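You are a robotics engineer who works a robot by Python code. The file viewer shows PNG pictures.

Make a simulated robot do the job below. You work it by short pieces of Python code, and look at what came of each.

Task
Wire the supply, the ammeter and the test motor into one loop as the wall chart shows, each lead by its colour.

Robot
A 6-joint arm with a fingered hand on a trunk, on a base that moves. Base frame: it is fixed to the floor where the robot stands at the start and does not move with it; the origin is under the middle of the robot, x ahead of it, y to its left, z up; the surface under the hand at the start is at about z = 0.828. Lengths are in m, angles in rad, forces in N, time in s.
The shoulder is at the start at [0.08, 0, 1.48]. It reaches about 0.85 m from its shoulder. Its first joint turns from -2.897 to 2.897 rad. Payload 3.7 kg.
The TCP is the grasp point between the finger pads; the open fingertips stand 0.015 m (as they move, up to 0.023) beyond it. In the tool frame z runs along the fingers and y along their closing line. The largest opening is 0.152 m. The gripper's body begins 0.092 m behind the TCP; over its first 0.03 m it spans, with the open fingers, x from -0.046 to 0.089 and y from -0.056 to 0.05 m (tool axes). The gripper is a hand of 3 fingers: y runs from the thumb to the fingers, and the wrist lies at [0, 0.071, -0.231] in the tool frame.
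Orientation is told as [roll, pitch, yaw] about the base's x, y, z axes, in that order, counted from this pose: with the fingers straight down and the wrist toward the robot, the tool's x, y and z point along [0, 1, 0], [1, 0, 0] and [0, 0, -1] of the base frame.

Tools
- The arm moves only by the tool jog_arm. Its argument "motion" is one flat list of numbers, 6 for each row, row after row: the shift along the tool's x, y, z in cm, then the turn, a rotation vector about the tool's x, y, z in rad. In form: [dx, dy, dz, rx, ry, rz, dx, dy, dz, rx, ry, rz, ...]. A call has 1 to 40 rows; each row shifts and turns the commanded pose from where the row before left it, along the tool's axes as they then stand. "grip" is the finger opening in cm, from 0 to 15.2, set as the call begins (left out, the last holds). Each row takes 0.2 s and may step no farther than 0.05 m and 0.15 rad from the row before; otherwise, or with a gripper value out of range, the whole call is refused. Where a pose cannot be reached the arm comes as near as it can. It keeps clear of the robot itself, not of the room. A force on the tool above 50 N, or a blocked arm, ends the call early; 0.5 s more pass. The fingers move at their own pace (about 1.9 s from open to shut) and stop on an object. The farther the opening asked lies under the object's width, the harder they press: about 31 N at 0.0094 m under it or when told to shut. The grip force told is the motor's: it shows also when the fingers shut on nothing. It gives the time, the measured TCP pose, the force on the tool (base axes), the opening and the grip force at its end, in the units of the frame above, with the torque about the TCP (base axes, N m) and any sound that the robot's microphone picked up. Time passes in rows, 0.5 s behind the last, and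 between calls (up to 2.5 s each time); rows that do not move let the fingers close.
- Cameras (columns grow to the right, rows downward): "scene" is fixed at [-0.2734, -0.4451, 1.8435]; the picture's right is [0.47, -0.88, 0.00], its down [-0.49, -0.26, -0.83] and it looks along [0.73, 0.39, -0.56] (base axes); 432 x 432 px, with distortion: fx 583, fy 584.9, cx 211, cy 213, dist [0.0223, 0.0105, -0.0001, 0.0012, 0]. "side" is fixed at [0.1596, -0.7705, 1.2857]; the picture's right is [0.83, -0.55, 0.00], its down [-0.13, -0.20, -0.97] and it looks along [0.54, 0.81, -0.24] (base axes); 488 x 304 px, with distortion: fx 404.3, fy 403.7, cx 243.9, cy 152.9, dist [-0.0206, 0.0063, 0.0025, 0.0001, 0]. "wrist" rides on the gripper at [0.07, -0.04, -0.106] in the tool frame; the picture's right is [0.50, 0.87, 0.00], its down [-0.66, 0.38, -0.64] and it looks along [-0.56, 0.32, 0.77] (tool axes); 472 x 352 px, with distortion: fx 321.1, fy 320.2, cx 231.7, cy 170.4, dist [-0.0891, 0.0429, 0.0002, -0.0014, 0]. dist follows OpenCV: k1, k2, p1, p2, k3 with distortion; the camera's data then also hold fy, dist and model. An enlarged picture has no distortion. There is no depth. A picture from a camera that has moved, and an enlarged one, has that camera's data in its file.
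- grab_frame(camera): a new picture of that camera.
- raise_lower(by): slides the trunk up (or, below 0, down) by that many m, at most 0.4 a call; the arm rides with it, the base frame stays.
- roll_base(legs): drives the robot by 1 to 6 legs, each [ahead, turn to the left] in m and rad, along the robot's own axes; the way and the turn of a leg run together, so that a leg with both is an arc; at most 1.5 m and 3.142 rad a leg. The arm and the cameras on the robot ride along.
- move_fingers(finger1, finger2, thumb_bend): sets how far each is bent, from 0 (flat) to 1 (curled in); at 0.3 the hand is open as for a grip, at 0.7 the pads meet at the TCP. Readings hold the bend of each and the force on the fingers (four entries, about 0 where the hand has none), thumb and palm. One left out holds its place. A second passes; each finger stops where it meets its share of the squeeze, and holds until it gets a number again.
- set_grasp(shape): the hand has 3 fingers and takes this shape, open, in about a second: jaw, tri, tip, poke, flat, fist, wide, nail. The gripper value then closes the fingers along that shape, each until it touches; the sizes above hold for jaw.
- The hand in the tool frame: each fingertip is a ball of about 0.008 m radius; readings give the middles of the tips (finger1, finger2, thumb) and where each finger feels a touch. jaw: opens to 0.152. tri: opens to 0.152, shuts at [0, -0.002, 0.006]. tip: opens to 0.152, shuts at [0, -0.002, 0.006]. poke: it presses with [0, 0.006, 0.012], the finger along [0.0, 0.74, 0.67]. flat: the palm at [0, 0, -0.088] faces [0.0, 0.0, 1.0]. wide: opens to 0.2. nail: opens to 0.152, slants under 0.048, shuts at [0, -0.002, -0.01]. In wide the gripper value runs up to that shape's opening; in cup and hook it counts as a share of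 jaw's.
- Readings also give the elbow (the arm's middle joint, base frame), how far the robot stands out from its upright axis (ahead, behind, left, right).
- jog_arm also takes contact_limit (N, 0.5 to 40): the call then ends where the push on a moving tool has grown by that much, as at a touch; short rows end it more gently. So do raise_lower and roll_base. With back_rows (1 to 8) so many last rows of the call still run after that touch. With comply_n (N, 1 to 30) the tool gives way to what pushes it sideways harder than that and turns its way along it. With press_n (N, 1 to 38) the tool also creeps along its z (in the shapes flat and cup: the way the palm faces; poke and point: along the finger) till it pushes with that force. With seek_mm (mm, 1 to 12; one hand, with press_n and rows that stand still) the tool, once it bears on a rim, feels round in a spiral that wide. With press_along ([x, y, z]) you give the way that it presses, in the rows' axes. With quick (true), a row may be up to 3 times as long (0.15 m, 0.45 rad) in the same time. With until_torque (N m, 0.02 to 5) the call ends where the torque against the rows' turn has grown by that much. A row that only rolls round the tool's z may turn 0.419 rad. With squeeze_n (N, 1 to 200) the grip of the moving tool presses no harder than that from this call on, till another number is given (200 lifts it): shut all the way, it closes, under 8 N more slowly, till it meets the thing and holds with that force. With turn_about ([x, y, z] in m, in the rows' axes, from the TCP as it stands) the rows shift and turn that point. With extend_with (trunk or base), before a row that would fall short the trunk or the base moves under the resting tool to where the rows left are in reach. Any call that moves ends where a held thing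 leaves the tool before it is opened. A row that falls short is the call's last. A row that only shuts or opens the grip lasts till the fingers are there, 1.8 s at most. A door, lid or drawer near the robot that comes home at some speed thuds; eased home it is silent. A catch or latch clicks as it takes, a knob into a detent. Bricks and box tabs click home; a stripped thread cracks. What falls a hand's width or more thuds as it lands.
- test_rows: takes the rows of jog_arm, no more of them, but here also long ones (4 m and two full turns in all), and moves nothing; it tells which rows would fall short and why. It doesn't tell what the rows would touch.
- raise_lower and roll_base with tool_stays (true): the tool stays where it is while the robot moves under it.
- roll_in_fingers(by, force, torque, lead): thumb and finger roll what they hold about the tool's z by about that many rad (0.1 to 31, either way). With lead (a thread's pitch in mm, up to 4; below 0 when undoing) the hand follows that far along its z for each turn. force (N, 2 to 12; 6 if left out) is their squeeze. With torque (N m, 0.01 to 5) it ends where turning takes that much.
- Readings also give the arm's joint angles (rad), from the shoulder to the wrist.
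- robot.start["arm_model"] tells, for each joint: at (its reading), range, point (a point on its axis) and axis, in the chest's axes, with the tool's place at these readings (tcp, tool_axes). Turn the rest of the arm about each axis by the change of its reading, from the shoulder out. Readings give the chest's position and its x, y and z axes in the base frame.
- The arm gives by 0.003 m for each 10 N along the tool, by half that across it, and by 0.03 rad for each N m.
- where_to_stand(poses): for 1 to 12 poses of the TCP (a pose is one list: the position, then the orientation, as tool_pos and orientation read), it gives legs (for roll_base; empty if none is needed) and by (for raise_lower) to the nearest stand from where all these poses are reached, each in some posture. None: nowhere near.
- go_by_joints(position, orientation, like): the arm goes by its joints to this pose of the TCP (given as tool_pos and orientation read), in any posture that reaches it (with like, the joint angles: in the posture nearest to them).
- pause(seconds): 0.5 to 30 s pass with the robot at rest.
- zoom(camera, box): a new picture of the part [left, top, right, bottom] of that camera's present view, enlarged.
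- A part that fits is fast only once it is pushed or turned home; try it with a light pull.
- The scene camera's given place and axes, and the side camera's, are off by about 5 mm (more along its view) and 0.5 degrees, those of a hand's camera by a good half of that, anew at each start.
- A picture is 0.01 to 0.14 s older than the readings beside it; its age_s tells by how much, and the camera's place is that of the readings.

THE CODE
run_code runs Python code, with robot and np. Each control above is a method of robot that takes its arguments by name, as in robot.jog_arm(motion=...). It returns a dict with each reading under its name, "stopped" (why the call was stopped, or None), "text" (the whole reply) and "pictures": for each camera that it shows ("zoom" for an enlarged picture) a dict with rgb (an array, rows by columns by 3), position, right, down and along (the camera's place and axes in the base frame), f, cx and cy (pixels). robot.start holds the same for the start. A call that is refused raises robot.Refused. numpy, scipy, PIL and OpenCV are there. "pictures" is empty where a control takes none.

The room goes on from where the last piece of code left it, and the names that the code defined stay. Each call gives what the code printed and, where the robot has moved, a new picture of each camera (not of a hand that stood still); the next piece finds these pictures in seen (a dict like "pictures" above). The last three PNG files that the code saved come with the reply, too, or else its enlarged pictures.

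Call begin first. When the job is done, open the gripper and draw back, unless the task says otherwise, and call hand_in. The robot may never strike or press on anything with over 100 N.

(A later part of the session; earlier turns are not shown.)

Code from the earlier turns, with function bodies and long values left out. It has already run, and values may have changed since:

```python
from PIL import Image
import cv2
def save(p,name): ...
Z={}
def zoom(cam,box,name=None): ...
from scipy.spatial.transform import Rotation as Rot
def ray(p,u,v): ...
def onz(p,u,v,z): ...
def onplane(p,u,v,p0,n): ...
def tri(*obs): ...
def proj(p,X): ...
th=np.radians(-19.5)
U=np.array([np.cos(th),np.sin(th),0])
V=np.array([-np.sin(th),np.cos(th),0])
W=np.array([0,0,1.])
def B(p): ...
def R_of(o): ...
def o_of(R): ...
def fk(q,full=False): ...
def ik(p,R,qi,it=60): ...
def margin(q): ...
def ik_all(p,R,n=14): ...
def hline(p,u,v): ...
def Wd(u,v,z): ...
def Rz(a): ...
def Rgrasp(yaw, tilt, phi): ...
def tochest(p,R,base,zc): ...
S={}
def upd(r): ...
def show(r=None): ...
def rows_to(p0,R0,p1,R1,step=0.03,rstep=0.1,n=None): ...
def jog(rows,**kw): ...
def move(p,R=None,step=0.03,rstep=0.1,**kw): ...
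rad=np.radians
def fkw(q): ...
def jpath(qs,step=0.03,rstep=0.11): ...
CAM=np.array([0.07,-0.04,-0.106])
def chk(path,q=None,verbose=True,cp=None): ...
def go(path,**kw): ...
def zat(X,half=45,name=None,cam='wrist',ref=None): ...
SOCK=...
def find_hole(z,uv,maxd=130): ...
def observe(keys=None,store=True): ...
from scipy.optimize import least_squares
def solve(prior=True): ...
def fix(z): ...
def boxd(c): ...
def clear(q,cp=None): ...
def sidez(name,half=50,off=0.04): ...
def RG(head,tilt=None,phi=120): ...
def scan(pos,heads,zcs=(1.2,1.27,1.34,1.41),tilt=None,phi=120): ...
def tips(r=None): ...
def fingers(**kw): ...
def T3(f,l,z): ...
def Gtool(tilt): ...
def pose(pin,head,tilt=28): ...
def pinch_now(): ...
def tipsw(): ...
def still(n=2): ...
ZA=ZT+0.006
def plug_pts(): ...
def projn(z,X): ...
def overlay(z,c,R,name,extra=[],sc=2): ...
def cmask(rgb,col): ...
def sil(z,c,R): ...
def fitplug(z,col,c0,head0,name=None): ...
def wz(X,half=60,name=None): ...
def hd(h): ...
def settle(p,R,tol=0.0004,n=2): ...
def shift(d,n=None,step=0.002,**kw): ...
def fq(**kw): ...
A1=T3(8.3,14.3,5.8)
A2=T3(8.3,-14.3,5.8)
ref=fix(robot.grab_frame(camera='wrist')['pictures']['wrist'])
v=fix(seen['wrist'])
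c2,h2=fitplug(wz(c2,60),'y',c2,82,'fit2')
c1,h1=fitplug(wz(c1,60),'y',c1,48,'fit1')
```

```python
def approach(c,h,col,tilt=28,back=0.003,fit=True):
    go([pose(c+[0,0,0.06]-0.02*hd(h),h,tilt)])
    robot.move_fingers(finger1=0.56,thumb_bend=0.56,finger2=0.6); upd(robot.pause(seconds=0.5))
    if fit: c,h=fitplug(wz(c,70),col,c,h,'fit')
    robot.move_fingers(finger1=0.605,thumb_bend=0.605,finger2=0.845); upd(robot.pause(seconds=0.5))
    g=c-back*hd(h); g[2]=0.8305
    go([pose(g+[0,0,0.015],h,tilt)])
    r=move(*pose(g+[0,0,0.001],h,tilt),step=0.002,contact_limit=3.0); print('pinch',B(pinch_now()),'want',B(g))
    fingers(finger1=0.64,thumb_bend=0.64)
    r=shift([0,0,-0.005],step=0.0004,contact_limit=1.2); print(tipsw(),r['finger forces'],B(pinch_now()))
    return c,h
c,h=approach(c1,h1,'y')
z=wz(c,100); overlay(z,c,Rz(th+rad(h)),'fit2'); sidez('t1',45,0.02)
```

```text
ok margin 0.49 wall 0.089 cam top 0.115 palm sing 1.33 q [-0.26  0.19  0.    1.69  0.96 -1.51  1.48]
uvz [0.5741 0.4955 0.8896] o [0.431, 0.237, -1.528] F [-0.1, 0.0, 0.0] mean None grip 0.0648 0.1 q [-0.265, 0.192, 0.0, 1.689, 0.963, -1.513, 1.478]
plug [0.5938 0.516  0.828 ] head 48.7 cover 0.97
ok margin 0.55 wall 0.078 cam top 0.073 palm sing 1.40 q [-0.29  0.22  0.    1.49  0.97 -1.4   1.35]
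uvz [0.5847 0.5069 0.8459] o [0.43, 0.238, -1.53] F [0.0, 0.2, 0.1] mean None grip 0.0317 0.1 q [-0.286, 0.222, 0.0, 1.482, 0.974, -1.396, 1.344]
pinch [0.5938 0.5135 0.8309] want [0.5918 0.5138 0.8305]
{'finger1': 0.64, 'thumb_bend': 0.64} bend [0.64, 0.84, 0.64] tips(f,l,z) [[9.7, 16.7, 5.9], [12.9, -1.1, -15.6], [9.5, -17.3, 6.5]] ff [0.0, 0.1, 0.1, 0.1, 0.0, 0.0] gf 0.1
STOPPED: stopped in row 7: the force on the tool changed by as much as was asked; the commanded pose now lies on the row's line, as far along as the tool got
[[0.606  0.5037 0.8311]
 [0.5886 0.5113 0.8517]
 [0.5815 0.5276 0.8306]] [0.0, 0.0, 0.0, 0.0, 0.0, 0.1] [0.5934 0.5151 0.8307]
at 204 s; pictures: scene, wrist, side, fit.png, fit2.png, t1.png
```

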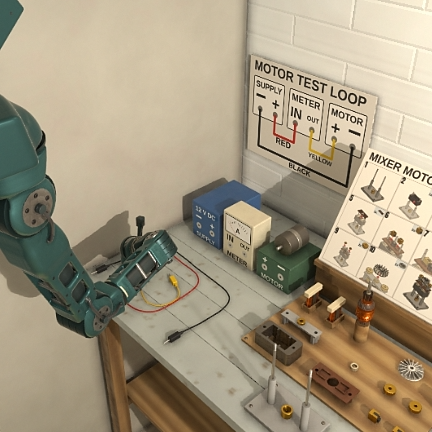

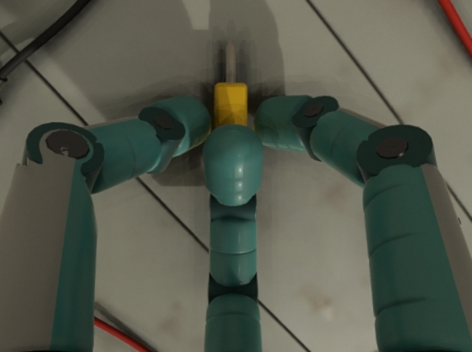

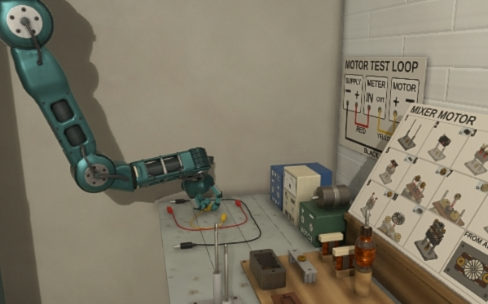

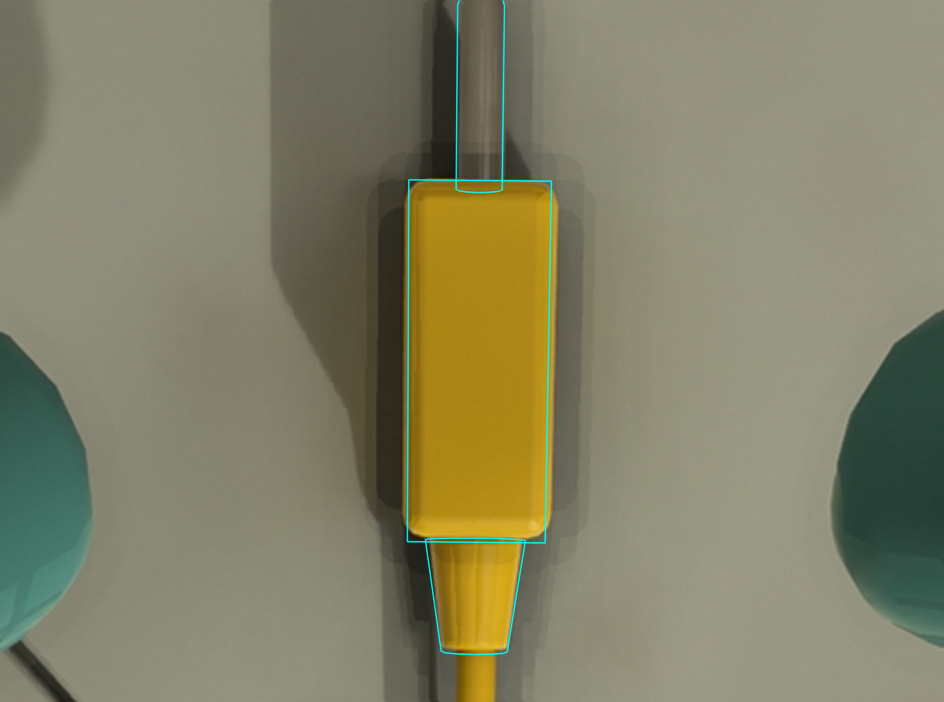

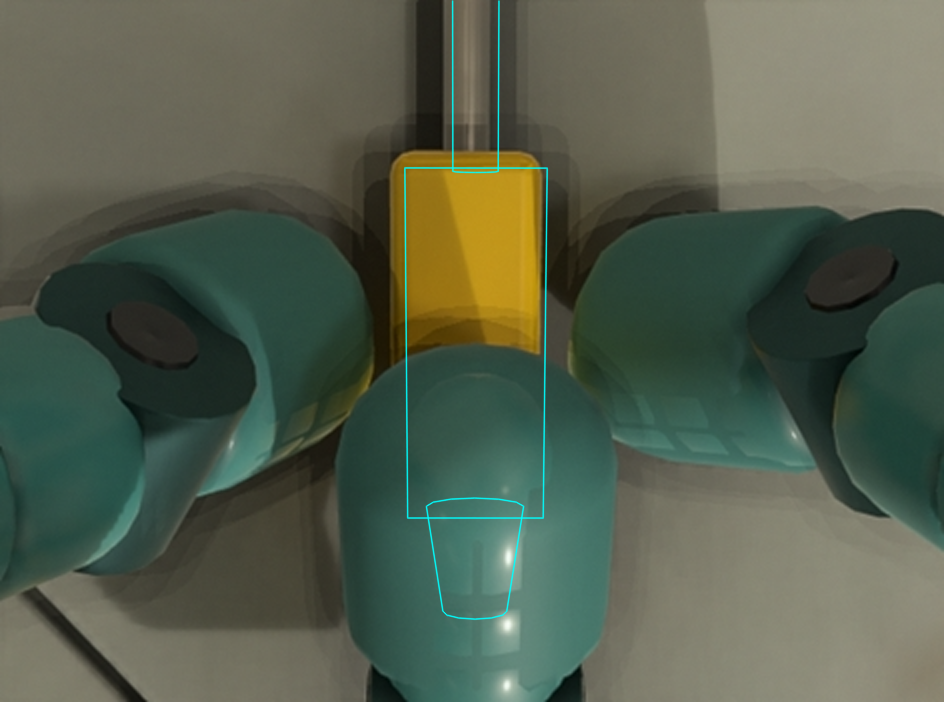

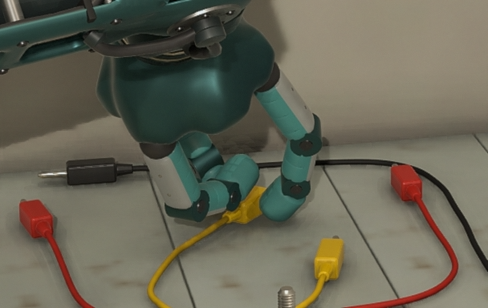

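```python
ims=[]
for b in [0.655,0.665,0.675]:
    r=fingers(finger1=b,thumb_bend=b); print('  F',r['contact_force'],B(pinch_now()))
    ims.append(zat(c,100)['rgb'])
Image.fromarray(np.hstack(ims)).save('seq.png'); sidez('t1',45,0.02)
```

```text
{'finger1': 0.655, 'thumb_bend': 0.655} bend [0.65, 0.84, 0.65] tips(f,l,z) [[8.4, 15.5, 6.4], [12.9, -1.1, -15.6], [9.0, -15.1, 6.0]] ff [0.8, 0.0, 0.0, 0.0, 0.0, 0.0] gf 0.2
  F [-0.2, 0.0, 0.5] [0.5932 0.5152 0.8311]
{'finger1': 0.665, 'thumb_bend': 0.665} bend [0.64, 0.84, 0.67] tips(f,l,z) [[10.8, 17.5, 4.6], [12.9, -1.1, -15.6], [5.0, -8.3, 4.4]] ff [1.6, 0.0, 0.0, 0.0, 1.7, 0.0] gf 2.0
  F [-1.0, 0.4, 0.3] [0.5931 0.5133 0.829 ]
{'finger1': 0.675, 'thumb_bend': 0.675} bend [0.66, 0.84, 0.63] tips(f,l,z) [[8.7, 15.8, 5.7], [12.9, -1.1, -15.6], [13.6, -22.2, 8.1]] ff [0.0, 0.1, 0.0, 0.0, 0.1, 0.1] gf 0.1
  F [-0.4, -0.7, 0.1] [0.5932 0.5134 0.829 ]
at 208 s; pictures: scene, wrist, side, seq.png, t1.png
```

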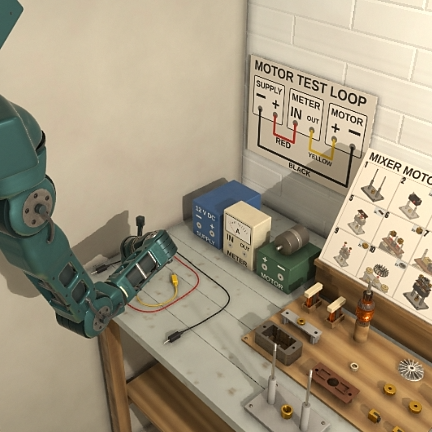

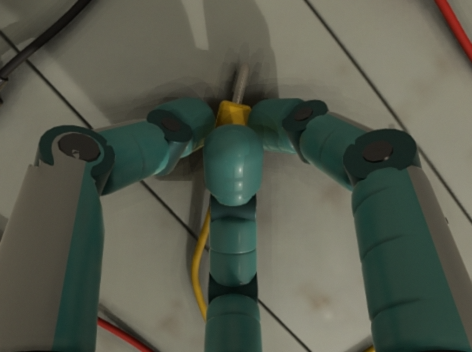

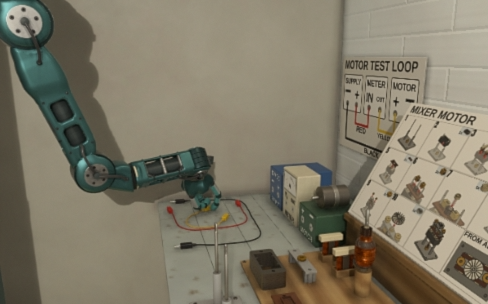

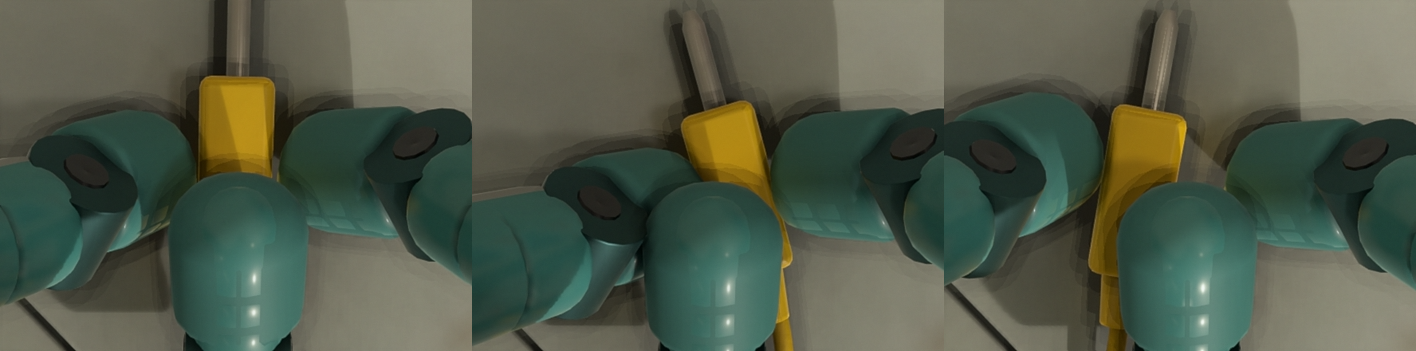

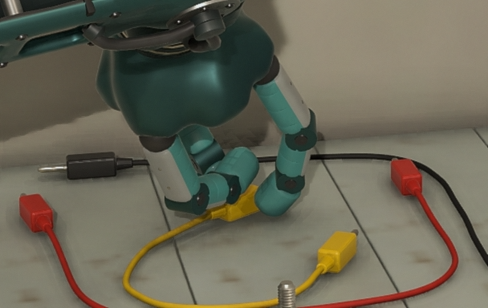

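```python
def watch(n=6,dt=0.5):
    for i in range(n):
        r=upd(robot.pause(seconds=dt)); print(r['clock'],r['bend'],tips().round(1).tolist(),r['finger forces'],r['gripper_force'],r.get('mean force'))
watch(8); print(S['r']['text'])
wz(c,100,'a')
```

```text
208.3 [0.67, 0.84, 0.66] [[6.7, 10.9, 7.1], [12.9, -1.1, -15.6], [9.5, -15.2, 7.2]] [5.6, 0.0, 0.0, 0.0, 3.1, 0.0] 4.2 [0.78, -1.08, 4.01]
208.8 [0.66, 0.84, 0.67] [[9.0, 13.6, 5.3], [12.9, -1.1, -15.6], [6.9, -12.0, 6.3]] [2.0, 0.0, 0.0, 0.0, 4.4, 0.0] 2.7 [0.05, 0.31, 1.55]
209.4 [0.67, 0.84, 0.65] [[6.3, 10.5, 7.6], [12.9, -1.1, -15.6], [8.9, -15.2, 6.1]] [9.0, 0.0, 0.0, 0.1, 3.2, 0.0] 5.7 [-0.22, -1.65, 4.42]
209.9 [0.64, 0.84, 0.69] [[10.5, 17.5, 6.1], [12.9, -1.1, -15.6], [5.6, -9.7, 5.1]] [1.0, 0.0, 0.0, 0.1, 5.8, 0.0] 3.7 [-0.12, -0.18, 3.44]
210.4 [0.68, 0.84, 0.64] [[6.3, 10.1, 5.5], [12.9, -1.1, -15.6], [11.4, -19.7, 7.4]] [4.7, 0.1, 0.0, 0.1, 0.1, 0.0] 2.5 [-0.88, -1.05, 4.63]
210.9 [0.68, 0.84, 0.65] [[6.3, 10.1, 5.5], [12.9, -1.1, -15.6], [10.3, -16.2, 6.7]] [3.4, 0.0, 0.0, 0.1, 0.9, 0.0] 2.4 [1.37, -0.78, 4.99]
211.4 [0.64, 0.84, 0.68] [[9.4, 17.5, 5.6], [12.9, -1.1, -15.6], [6.2, -9.9, 6.2]] [1.1, 0.0, 0.1, 0.0, 2.7, 0.1] 2.3 [-0.45, 1.36, 2.74]
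211.9 [0.68, 0.84, 0.63] [[5.2, 8.9, 7.6], [12.9, -1.1, -15.6], [11.6, -19.4, 6.3]] [5.4, 0.1, 0.0, 0.1, 0.6, 0.1] 3.0 [1.24, -0.88, 4.23]
clock: 211.9
tool_pos: [0.7241, 0.2787, 0.8337]
orientation: [0.439, 0.234, -1.539]
contact_force: [2.5, -0.3, 5.0]
mean force: [1.24, -0.88, 4.23]
wrist_torque: [-0.01, -0.1, 0.03]
grip_width: 0.0132
gripper_force: 3.0
shape: fingers
bend: [0.68, 0.84, 0.63]
finger forces: [5.4, 0.1, 0.0, 0.1, 0.6, 0.1]
fingertips: [[0.0089, 0.0051, 0.0076], [0.0106, -0.0074, -0.0156], [0.0004, -0.0226, 0.0063]]
touch: [[0.0051, 0.0073, 0.0153], -, [0.0034, -0.0138, 0.0078]]
joint angles: [-0.284, 0.222, 0.0, 1.435, 0.981, -1.358, 1.302]
elbow: [0.3642, 0.1742, 1.0333]
trunk travel left (down, up): [-0.719, 0.121]
robot x, y, heading: [0.1812, 0.2054, -0.336]
stands out: [0.528, 0.268, 0.304, 0.304]
chest position: [0.1814, 0.2052, 1.3584]
chest axes: [[0.9435, -0.3314, 0.0004], [0.3314, 0.9435, 0.0005], [-0.0006, -0.0003, 1.0]]
at 212 s; pictures: scene, wrist, side, a.png
```

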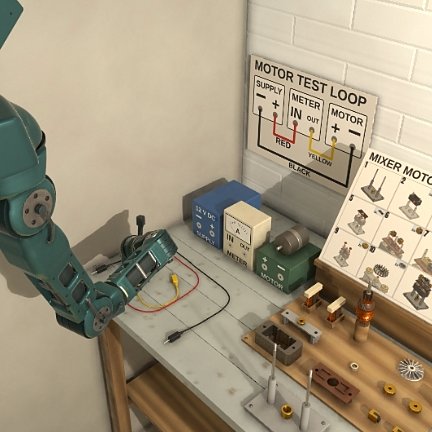

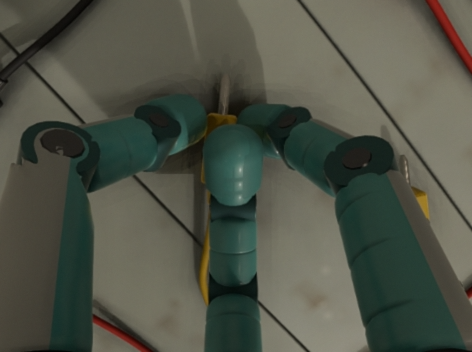

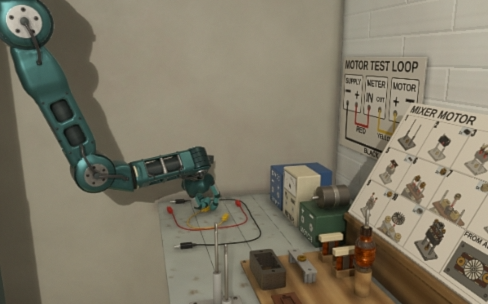

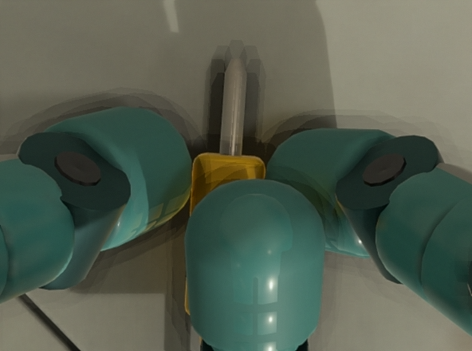

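```python
fingers(finger1=0.60,thumb_bend=0.60)
shift([0,0,0.07],step=0.008)
for b in [0.70,0.73,0.78]:
    fingers(finger1=b,thumb_bend=b); watch(4)
```

```text
{'finger1': 0.6, 'thumb_bend': 0.6} bend [0.6, 0.84, 0.6] tips(f,l,z) [[13.4, 23.6, 6.6], [12.9, -1.1, -15.6], [13.6, -24.0, 5.2]] ff [0.0, 0.0, 0.1, 0.0, 0.0, 0.0] gf 0.2
{'finger1': 0.7, 'thumb_bend': 0.7} bend [0.69, 0.84, 0.7] tips(f,l,z) [[4.1, 8.7, 6.5], [12.9, -1.1, -15.6], [4.2, -8.1, 6.3]] ff [0.0, 0.1, 0.1, 0.0, 0.0, 0.0] gf 0.1
218.2 [0.69, 0.84, 0.7] [[4.1, 8.7, 6.5], [12.9, -1.1, -15.6], [4.2, -8.1, 6.3]] [0.0, 0.0, 0.0, 0.1, 0.0, 0.1] 0.2 [-0.11, -0.1, -0.39]
218.7 [0.69, 0.84, 0.7] [[4.1, 8.7, 6.5], [12.9, -1.1, -15.6], [4.2, -8.1, 6.3]] [0.0, 0.0, 0.0, 0.0, 0.1, 0.0] 0.0 [0.35, 0.3, 0.42]
219.2 [0.69, 0.84, 0.7] [[4.1, 8.7, 6.5], [12.9, -1.1, -15.6], [4.2, -8.1, 6.3]] [0.0, 0.0, 0.1, 0.0, 0.1, 0.0] 0.1 [-0.04, 0.01, -0.06]
219.8 [0.69, 0.84, 0.7] [[4.1, 8.7, 6.5], [12.9, -1.1, -15.6], [4.2, -8.1, 6.3]] [0.1, 0.0, 0.1, 0.0, 0.0, 0.0] 0.0 [-0.16, 0.02, 0.0]
{'finger1': 0.73, 'thumb_bend': 0.73} bend [0.7, 0.84, 0.71] tips(f,l,z) [[4.3, 7.6, 5.1], [12.9, -1.1, -15.6], [3.4, -6.5, 4.0]] ff [0.1, 0.1, 0.1, 0.0, 0.0, 0.0] gf 0.0
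221.1 [0.7, 0.84, 0.71] [[4.3, 7.6, 5.1], [12.9, -1.1, -15.6], [3.4, -6.5, 4.0]] [0.0, 0.0, 0.0, 0.0, 0.1, 0.0] 0.1 [-0.07, -0.24, 0.4]
221.6 [0.7, 0.84, 0.71] [[4.3, 7.6, 5.1], [12.9, -1.1, -15.6], [3.4, -6.5, 4.0]] [0.0, 0.1, 0.0, 0.0, 0.0, 0.0] 0.0 [-0.03, 0.38, -0.1]
222.1 [0.7, 0.84, 0.71] [[4.3, 7.6, 5.1], [12.9, -1.1, -15.6], [3.4, -6.5, 4.0]] [0.0, 0.1, 0.0, 0.0, 0.0, 0.0] 0.0 [0.4, 0.13, 0.14]
222.7 [0.7, 0.84, 0.71] [[4.3, 7.6, 5.1], [12.9, -1.1, -15.6], [3.4, -6.5, 4.0]] [0.0, 0.0, 0.1, 0.0, 0.0, 0.0] 0.1 [-0.27, 0.42, -0.05]
{'finger1': 0.78, 'thumb_bend': 0.78} bend [0.71, 0.84, 0.72] tips(f,l,z) [[4.4, 6.8, 2.9], [12.7, -0.5, -17.2], [2.8, -4.5, 3.1]] ff [0.1, 0.1, 0.1, 0.0, 0.1, 0.0] gf 0.2
224.4 [0.71, 0.84, 0.72] [[3.8, 7.0, 2.3], [12.7, -0.5, -17.2], [2.8, -4.5, 3.1]] [0.1, 0.1, 0.0, 0.0, 0.0, 0.0] 0.0 [0.23, -0.25, -0.14]
224.9 [0.71, 0.84, 0.72] [[3.8, 7.0, 2.3], [12.7, -0.5, -17.2], [2.8, -4.5, 3.1]] [0.0, 0.0, 0.1, 0.0, 0.1, 0.1] 0.1 [-0.09, -0.06, 0.22]
225.4 [0.71, 0.84, 0.72] [[3.8, 7.0, 2.3], [12.7, -0.5, -17.2], [2.8, -4.5, 3.1]] [0.0, 0.1, 0.1, 0.0, 0.0, 0.1] 0.1 [-0.15, -0.03, 0.27]
225.9 [0.71, 0.84, 0.72] [[3.8, 7.0, 2.3], [12.7, -0.5, -17.2], [2.8, -4.5, 3.1]] [0.0, 0.0, 0.0, 0.0, 0.0, 0.1] 0.0 [-0.04, -0.13, -0.2]
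at 226 s; pictures: scene, wrist, side
```

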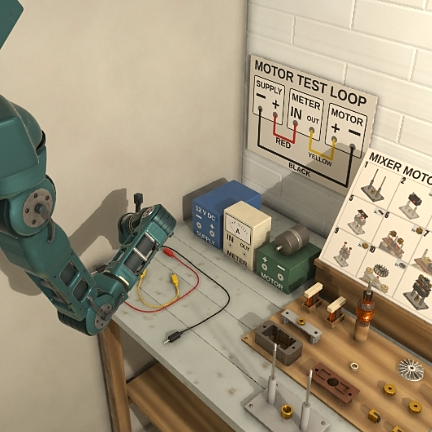

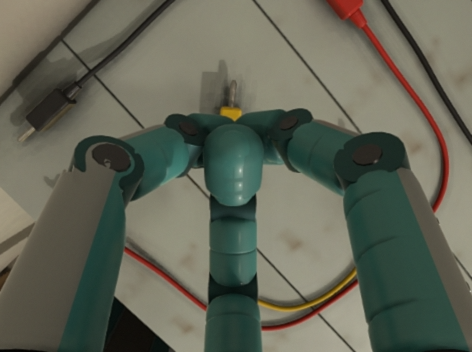

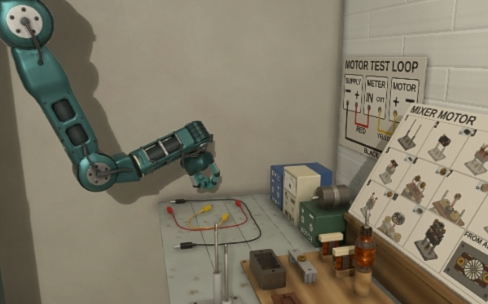

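```python
def approach(c,h,col,tilt=28,back=0.002,zc=0.8318,fit=True):
    go([pose(c+[0,0,0.06]-0.025*hd(h),h,tilt)])
    robot.move_fingers(finger1=0.56,thumb_bend=0.56,finger2=0.6); upd(robot.pause(seconds=0.5))
    if fit: c,h=fitplug(wz(c,90),col,c,h,'fit')
    robot.move_fingers(finger1=0.605,thumb_bend=0.605,finger2=0.845); upd(robot.pause(seconds=0.5))
    g=c-back*hd(h); g[2]=zc
    go([pose(g+[0,0,0.015],h,tilt)])
    r=move(*pose(g,h,tilt),step=0.002,contact_limit=3.0); print('pinch',B(pinch_now()),'want',B(g))
    fingers(finger1=0.64,thumb_bend=0.64); print(tipsw(),B(pinch_now()))
    return c,h
c,h=approach(c-0.01*hd(h),h,'y')
ims=[zat(c,100)['rgb']]
fingers(thumb_bend=0.665); ims.append(zat(c,100)['rgb'])
fingers(finger1=0.69); watch(4); ims.append(zat(c,100)['rgb'])
Image.fromarray(np.hstack(ims)).save('seq.png'); sidez('t1',45,0.02)
```

```text
ok margin 0.47 wall 0.102 cam top 0.115 palm sing 1.54 q [-0.24  0.15  0.    1.75  0.97 -1.54  1.48]
uvz [0.5642 0.4813 0.8907] o [0.433, 0.237, -1.529] F [-0.5, -0.3, -0.2] mean None grip 0.0 0.0 q [-0.234, 0.152, 0.0, 1.747, 0.974, -1.546, 1.477]
plug [0.586  0.5098 0.828 ] head 43.4 cover 0.96
ok margin 0.57 wall 0.084 cam top 0.074 palm sing 1.32 q [-0.3   0.16  0.    1.58  0.94 -1.32  1.44]
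uvz [0.5771 0.5016 0.8475] o [0.429, 0.23, -1.622] F [-0.6, -0.5, 0.1] mean None grip 0.0322 0.1 q [-0.307, 0.157, 0.0, 1.58, 0.93, -1.325, 1.435]
pinch [0.584  0.5074 0.8314] want [0.5845 0.5085 0.8318]
{'finger1': 0.64, 'thumb_bend': 0.64} bend [0.64, 0.84, 0.64] tips(f,l,z) [[9.8, 17.0, 6.4], [12.2, 0.0, -15.9], [9.6, -17.4, 5.8]] ff [0.1, 0.0, 0.0, 0.0, 0.0, 0.0] gf 0.1
[[0.597  0.4962 0.8318]
 [0.5792 0.5029 0.8526]
 [0.573  0.5209 0.8321]] [0.5841 0.5075 0.8316]
{'thumb_bend': 0.665} bend [0.64, 0.84, 0.66] tips(f,l,z) [[9.8, 17.0, 6.4], [12.2, 0.0, -15.9], [7.5, -14.2, 5.7]] ff [0.0, 0.0, 0.0, 0.0, 0.0, 0.0] gf 0.0
{'finger1': 0.69} bend [0.68, 0.84, 0.66] tips(f,l,z) [[5.4, 8.7, 7.7], [12.2, 0.0, -15.9], [9.7, -16.1, 5.7]] ff [12.3, 0.0, 0.1, 0.0, 8.3, 0.0] gf 10.7
235.7 [0.68, 0.84, 0.66] [[5.4, 8.7, 7.7], [12.2, 0.0, -15.9], [8.2, -14.6, 6.8]] [11.7, 0.0, 0.0, 0.1, 9.2, 0.0] 10.1 [0.54, -0.4, 4.04]
236.2 [0.68, 0.84, 0.66] [[5.4, 8.7, 7.7], [12.2, 0.0, -15.9], [8.2, -14.6, 6.8]] [11.9, 0.1, 0.1, 0.1, 9.1, 0.0] 10.6 [0.77, 0.29, 3.72]
236.7 [0.68, 0.84, 0.66] [[5.4, 8.7, 7.7], [12.2, 0.0, -15.9], [8.2, -14.6, 6.8]] [11.7, 0.1, 0.1, 0.1, 9.2, 0.0] 9.9 [1.15, 0.27, 3.39]
237.2 [0.68, 0.84, 0.66] [[5.4, 8.7, 7.7], [12.2, 0.0, -15.9], [8.2, -14.6, 6.8]] [11.7, 0.1, 0.1, 0.0, 9.1, 0.0] 10.0 [1.08, 0.51, 3.44]
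at 237 s; pictures: scene, wrist, side, fit.png, seq.png, t1.png
```

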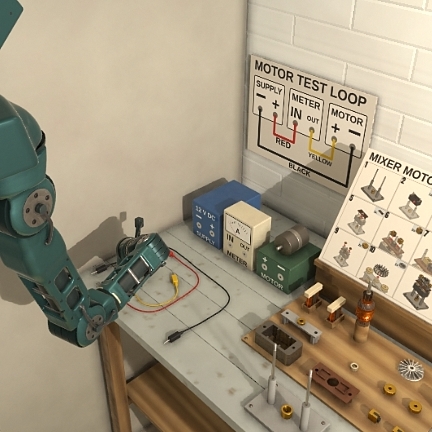

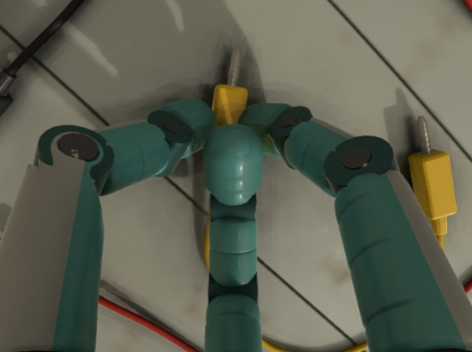

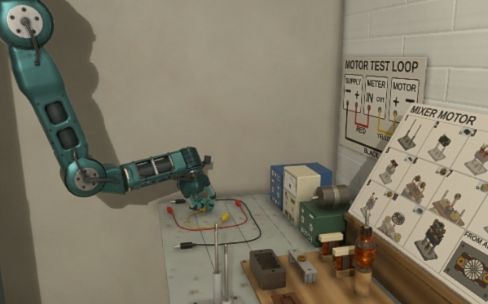

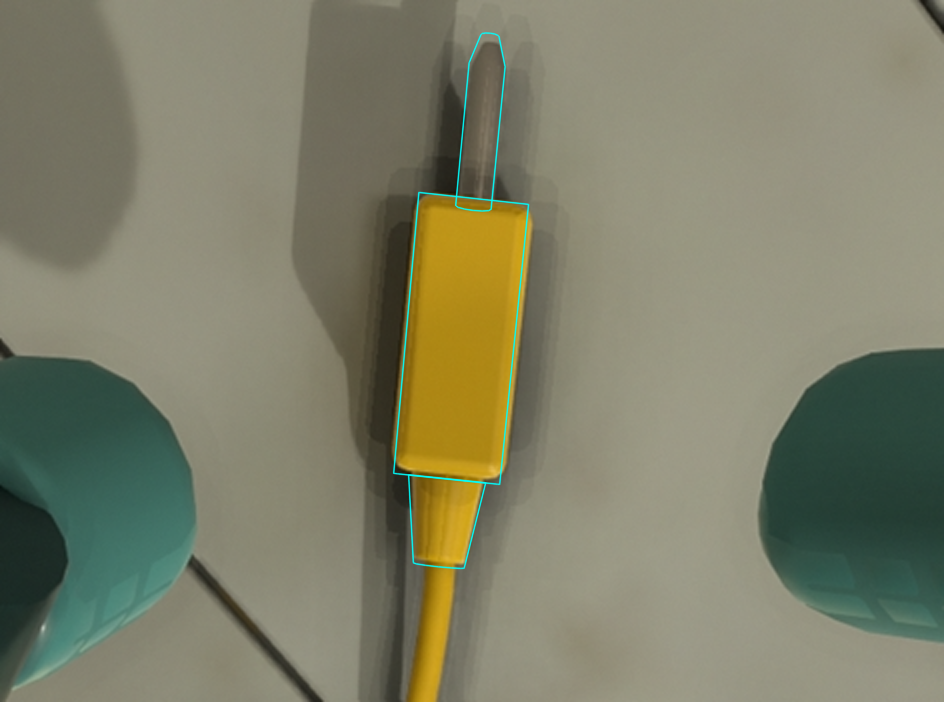

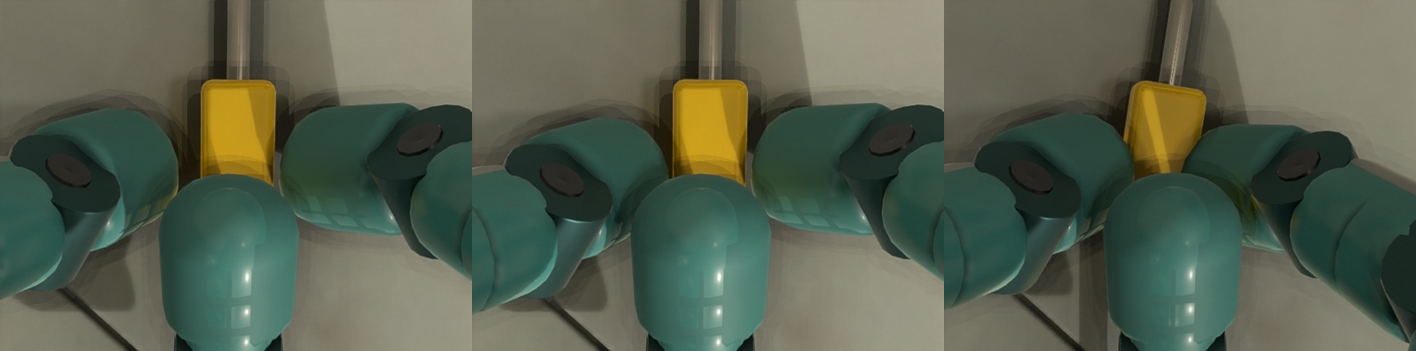

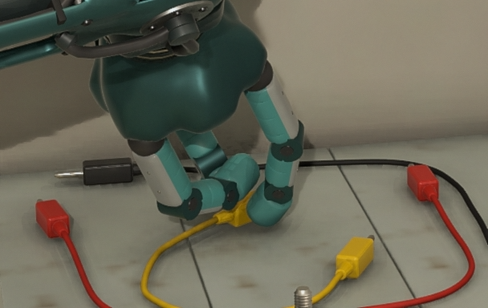

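```python
r=shift([0,0,0.008],step=0.001); watch(1)
r=shift([0,0,0.03],step=0.003); watch(3); print(S['r'].get('touch'))
wz(pinch_now()+0.01*hd(h),100,'a'); sidez('t1',40,0.0)
```

```text
239.6 [0.68, 0.84, 0.66] [[5.4, 8.7, 7.7], [12.2, 0.0, -15.9], [7.9, -13.8, 7.2]] [9.1, 0.1, 0.0, 0.0, 9.1, 0.0] 9.9 [0.05, 0.01, -0.01]
242.4 [0.68, 0.84, 0.66] [[5.4, 8.7, 7.7], [12.2, 0.0, -15.9], [7.9, -13.8, 7.2]] [9.0, 0.0, 0.0, 0.0, 8.9, 0.0] 8.8 [-0.19, 0.16, -0.28]
242.9 [0.68, 0.84, 0.66] [[5.4, 8.7, 7.7], [12.2, 0.0, -15.9], [7.9, -13.8, 7.2]] [9.2, 0.0, 0.0, 0.0, 9.0, 0.1] 8.7 [0.19, -0.2, 0.18]
243.4 [0.68, 0.84, 0.66] [[5.4, 8.7, 7.7], [12.2, 0.0, -15.9], [7.9, -13.8, 7.2]] [9.1, 0.0, 0.0, 0.1, 9.0, 0.0] 9.0 [0.62, -0.36, 0.1]
[[0.0072, -0.0006, 0.008], None, [0.0018, -0.012, 0.0065]]
at 243 s; pictures: scene, wrist, side, a.png, t1.png
```

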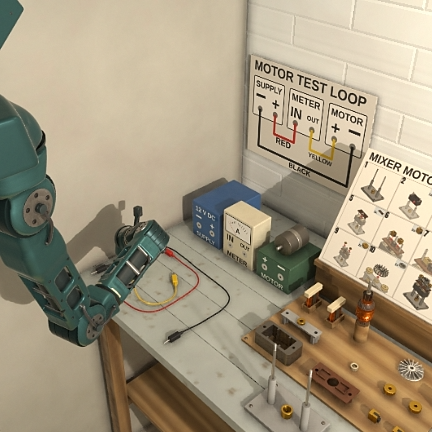

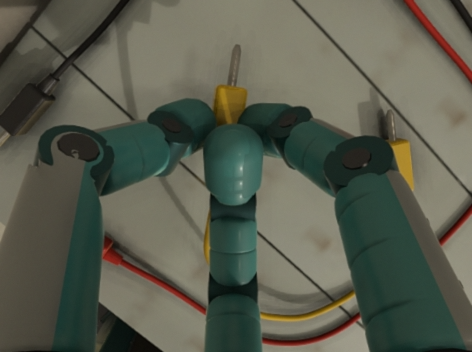

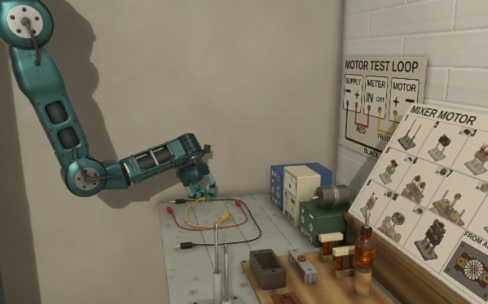

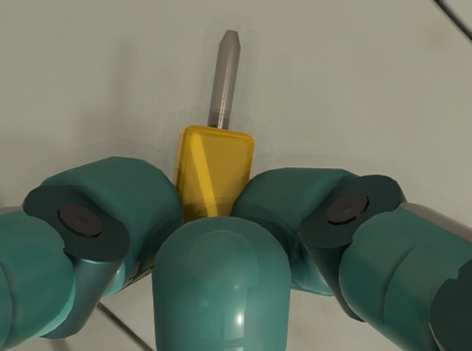

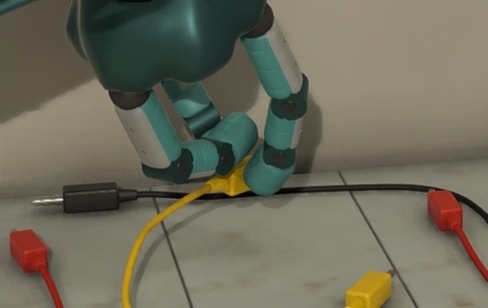

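```python
go([pose(Wd(0.62,0.46,0.89),30),pose(Wd(0.735,0.3425,0.872),8)],step=0.012,rstep=0.05); watch(1)
wz(pinch_now()+0.03*U,110,'a')
Z['sd']=zat(pinch_now()+0.035*U,41,'sd',cam='side')
Z['sc']=zat(pinch_now()+0.035*U,36,'sc',cam='scene')
```

```text
ok margin 0.66 wall 0.048 cam-box top 0.099 palm sing 1.08 q [-0.01  0.35  0.    1.4   0.8  -1.08  1.67]
uvz [0.7273 0.3416 0.8722] o [0.43, 0.236, -2.241] F [0.2, 0.0, -0.5] mean None grip 0.0092 8.2 q [-0.012, 0.353, 0.0, 1.391, 0.798, -1.086, 1.667]
248.6 [0.68, 0.84, 0.66] [[5.4, 8.7, 7.7], [12.2, 0.0, -15.9], [7.9, -13.8, 7.2]] [9.0, 0.0, 0.0, 0.0, 9.0, 0.1] 9.1 [0.13, -0.03, 0.17]
at 249 s; pictures: scene, wrist, side, a.png, sd.png, sc.png
```

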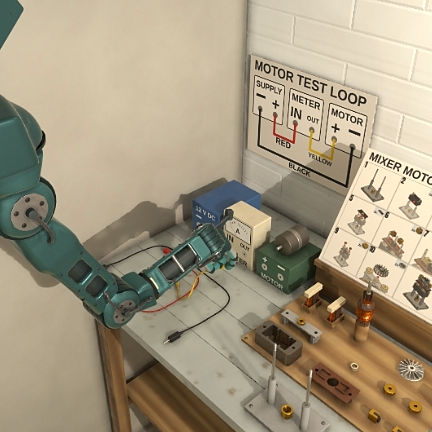

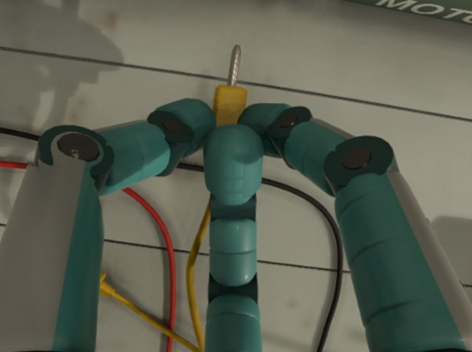

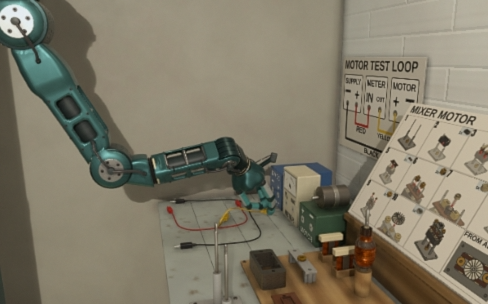

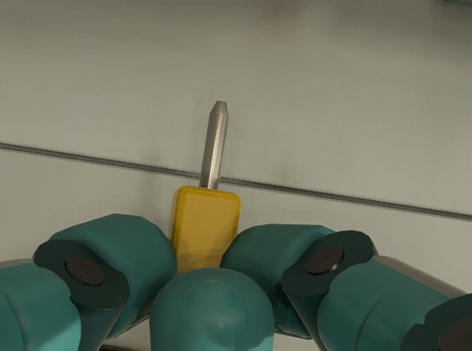

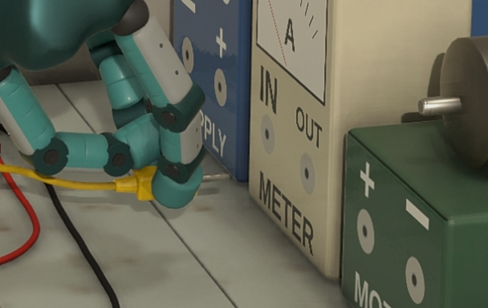

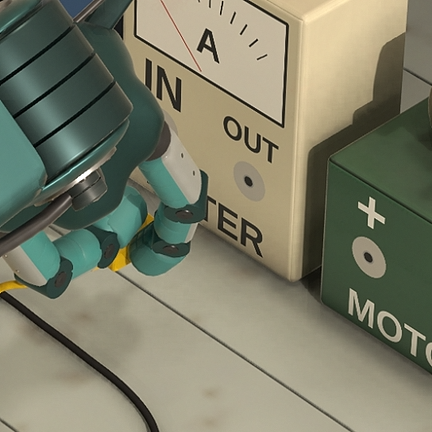

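```python
def dark_centre(z,uv,r=7):
    g=z['rgb'].astype(float).mean(2); u,v=int(round(uv[0])),int(round(uv[1])); P=g[v-r:v+r+1,u-r//2-1:u+r//2+2]
    w=np.clip((np.median(P)+P.min())/2+5-P,0,None); ys,xs=np.mgrid[v-r:v+r+1,u-r//2-1:u+r//2+2]
    return np.array([(w*xs).sum(),(w*ys).sum()])/w.sum()
# refine the socket line: one row, known face
for k,v_ in dict(sm=0.5283,sp=0.4723).items(): print(k,B(SOCK[k]))
sdz=Z['sd']; so={k:dark_centre(sdz,uv) for k,uv in dict(sm=(188,54),sp=(221,87),mi=(267,134),mo=(307,173),Mp=(365,231),Mm=(414,280)).items()}
def fixs(z,x=None):
    x=SCAL if x is None else x
    y=dict(z); Rc=Rot.from_rotvec(x[3:]).as_matrix()@np.c_[z['right'],z['down'],z['along']]
    y['position']=z['position']+x[:3]; y['right'],y['down'],y['along']=Rc.T; return y
def res(x): return np.r_[np.concatenate([(proj(fixs(sdz,x),SOCK[k])-so[k])/(4 if k[0]=='s' else 1) for k in so]),x[:3]/0.006,x[3:]/0.009]
s=least_squares(res,np.zeros(6),x_scale=0.001); SCAL=s.x; print(SCAL,s.fun[:12].round(1))
sdf=fixs(sdz)
for k in so: print(k,B(onplane(sdf,*so[k],SOCK['mo'],U)))
a=Z['a']
T,e=tri((a,220,101),(sdf,231,177)); print('tip',B(T),e)
Fp=onz(a,209,187,T[2]+0.0); print('pin base',B(Fp)); d=T-Fp; print('yaw',np.degrees(np.arctan2(d@V,d@U)))
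n=np.cross(d,W); Rl=onplane(sdf,116,185,T,n); d2=T-Rl; print('relief',B(Rl),np.linalg.norm(d2),'pitch',np.degrees(np.arcsin(d2[2]/np.linalg.norm(d2))))
print('pinch',B(pinch_now()))
im=cv2.resize(sdz['rgb'][130:230,90:260],None,fx=6,fy=6,interpolation=cv2.INTER_CUBIC); Image.fromarray(im).save('big.png')
z=fixs(zoom('side',[262,150,345,215],'top'))
```

```text
sm [0.8086 0.5297 0.8633]
sp [0.8088 0.4732 0.8632]
[ 0.002   0.0003  0.003   0.0003 -0.0048 -0.001 ] [ 0.3  0.5  0.4  0.8 -0.3 -0.2 -0.1 -0.   0.1 -0.1  0.1  0. ]
sm [0.8074 0.528  0.865 ]
sp [0.8074 0.472  0.8654]
mi [0.8074 0.3982 0.8656]
mo [0.8074 0.3424 0.866 ]
Mp [0.8074 0.2687 0.8663]
Mm [0.8074 0.2129 0.8666]
tip [0.7702 0.3467 0.8655] [0.0006 0.0006]
pin base [0.753  0.3466 0.8655]
yaw 0.3880724744093507
relief [0.7134 0.3464 0.867 ] 0.05680644981578953 pitch -1.4401769866638605
pinch [0.737  0.3431 0.8713]
at 249 s; pictures: big.png, top.png
```

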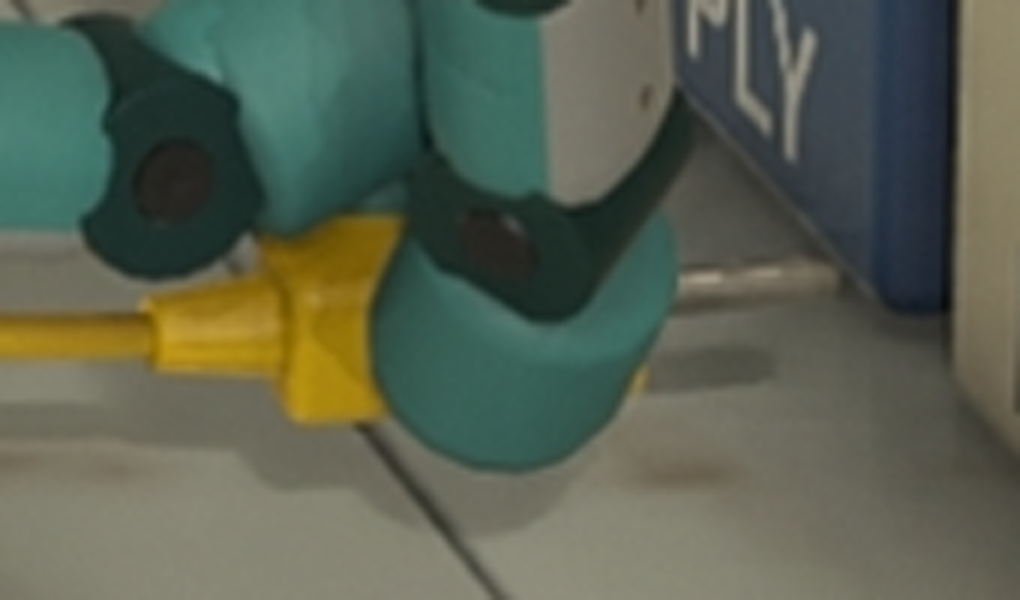

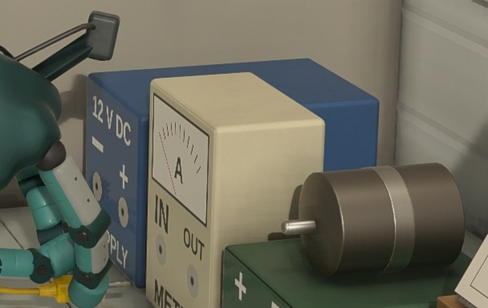

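```python
print('meter top',B(onplane(z,215,127,SOCK['mo'],U)),B(onplane(z,151,80,SOCK['mo'],U)),'supply top',B(onplane(z,88,75,SOCK['mo'],U)))
pl=S['p']
for n,uv in dict(cam_low=(103,60),cam_front=(120,20),stalk=(85,50),stalk2=(35,85)).items(): print(n,B(onplane(z,*uv,S['p']+S['R']@CAM,V)))
print('shaft',B(onplane(z,281,228,Wd(0,0.241,0),V)))
SOCK['sm']=Wd(0.8074,0.5283,0.8655); SOCK['sp']=Wd(0.8074,0.4723,0.8656)
TIP=S['R'].T@(T-S['p']); AXI=S['R'].T@(Rz(th+rad(0.4))@np.array([np.cos(rad(-1.4)),0,np.sin(rad(-1.4))]))
def tip_now(): return S['p']+S['R']@TIP
def aim(X,align=True,**kw):
    R=S['R']
    if align:
        a_=R@AXI; w=np.cross(a_,U); R=Rot.from_rotvec(w).as_matrix()@R
    return move(X-R@TIP,R,**kw)
aim(SOCK['mo']-0.006*U,step=0.003,rstep=0.01,contact_limit=3); show(); print(B(tip_now()))
def look(k,half=60):
    w=wz(SOCK[k]-0.006*U,half); sd_=fixs(zat(SOCK[k]-0.015*U,25,cam='side')); Z['lw']=w; Z['ls']=sd_
    overlay(w,None,None,'lw',[SOCK[k],tip_now()]); overlay(sd_,None,None,'ls',[SOCK[k],tip_now()])
look('mo')
```

```text
meter top [0.8074 0.3143 0.9706] [0.8074 0.4236 0.9692] supply top [0.8074 0.5514 0.9384]
cam_low [0.749  0.3446 1.0061]
cam_front [0.7588 0.3446 1.0293]
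stalk [0.738  0.3446 1.0127]
stalk2 [0.7083 0.3446 0.9937]
shaft [0.8182 0.241  0.9341]
uvz [0.756  0.3364 0.8728] o [0.453, 0.243, -2.244] F [-0.1, 1.0, -0.5] mean None grip 0.0092 9.2 q [-0.003, 0.435, 0.0, 1.244, 0.834, -1.025, 1.59]
[0.7993 0.3412 0.8668]
at 251 s; pictures: scene, wrist, side, lw.png, ls.png
```

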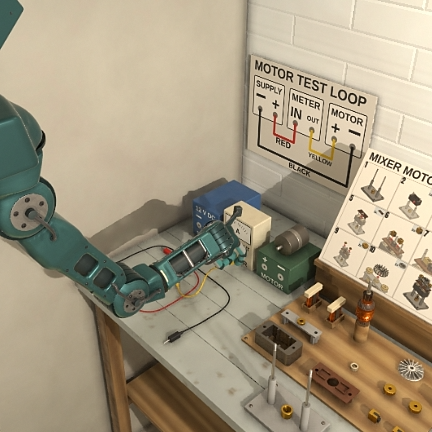

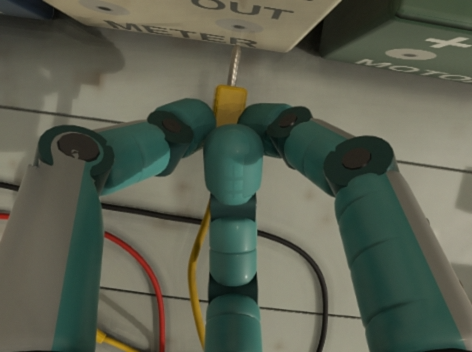

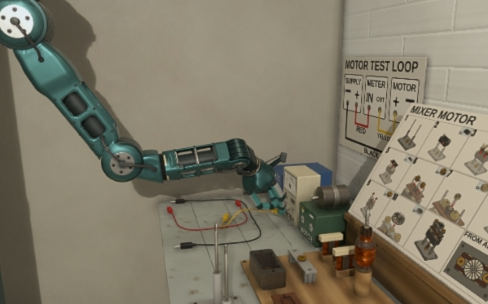

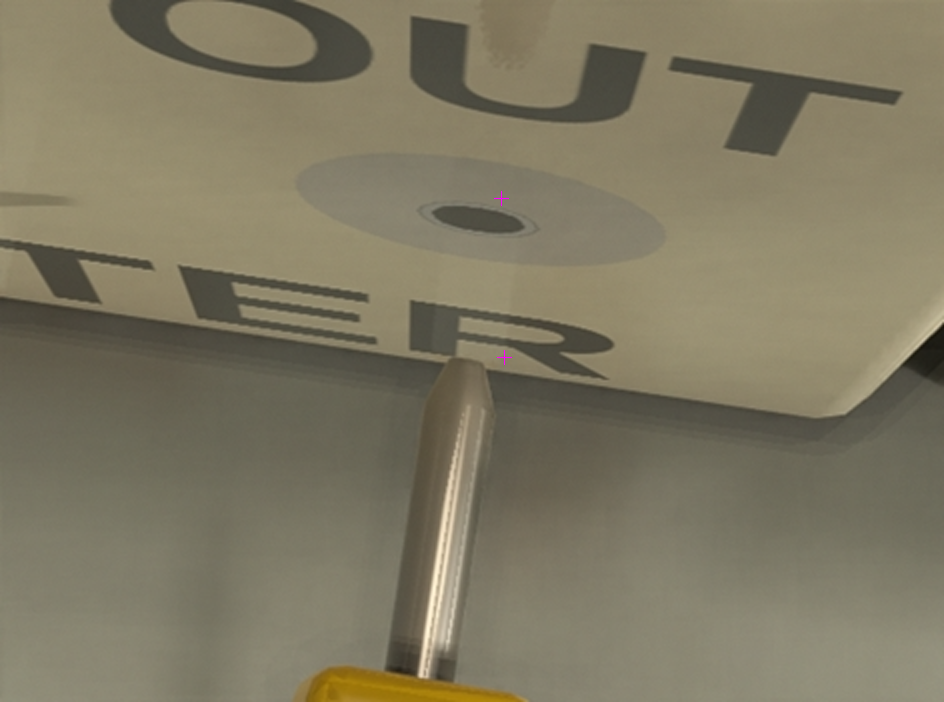

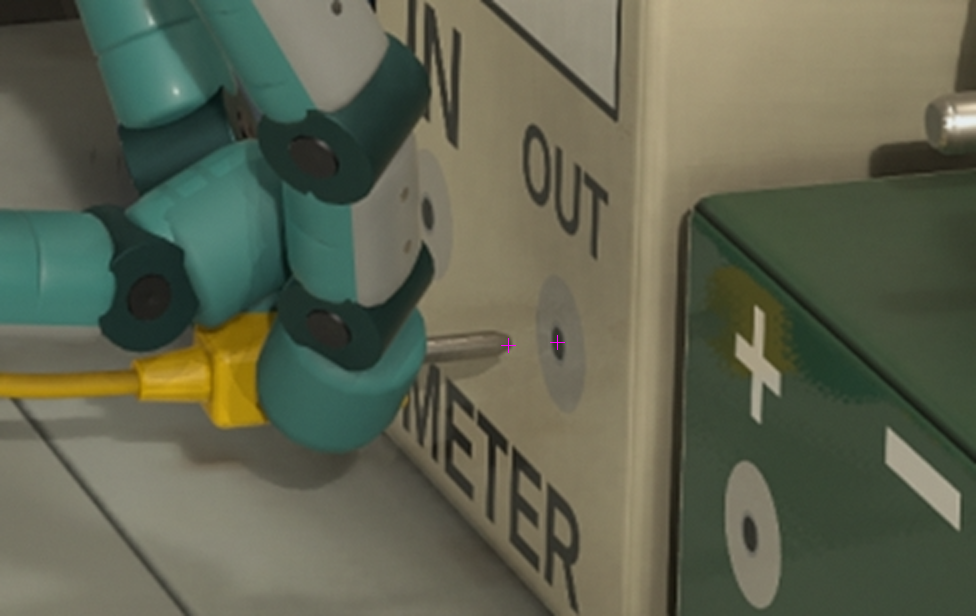

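```python
def px(p): return ((p[0]+0.5)/2-0.5,(p[1]+0.5)/2-0.5)
def rel(wh,wt,sh,st):
    Hh,e1=tri((Z['lw'],*px(wh)),(Z['ls'],*px(sh))); Tt,e2=tri((Z['lw'],*px(wt)),(Z['ls'],*px(st)))
    print('hole',B(Hh),e1,'tip',B(Tt),e2,'to go (mm)',(1000*B(Hh-Tt)).round(2)); return Hh-Tt
d=rel((478,219),(467,359),(558,343),(511,343))
```

```text
hole [0.8071 0.3434 0.8653] [0.0007 0.0007] tip [0.7997 0.3429 0.8662] [0.0007 0.0007] to go (mm) [ 7.4   0.43 -0.89]
at 251 s; pictures: none, as the robot has not moved
```

```python
def uvz(u,v,z): return Wd(u,v,z)/1000
shift(uvz(3,0.4,-0.9),step=0.001); p_a=S['p'].copy(); print(B(tip_now()))
r=shift(uvz(12,0,0),step=0.0005,contact_limit=4); print(B(tip_now()),r['contact_force']); watch(1)
look('mo')
```

```text
[0.8036 0.3424 0.8668]
[0.8133 0.3428 0.8664] [-3.3, 1.2, -0.1]
258.0 [0.68, 0.84, 0.66] [[5.4, 8.7, 7.7], [12.2, 0.0, -15.9], [7.9, -13.8, 7.2]] [10.6, 0.1, 0.0, 0.1, 9.7, 0.1] 10.1 [-2.92, 0.91, 0.05]
at 258 s; pictures: scene, wrist, side, lw.png, ls.png
```

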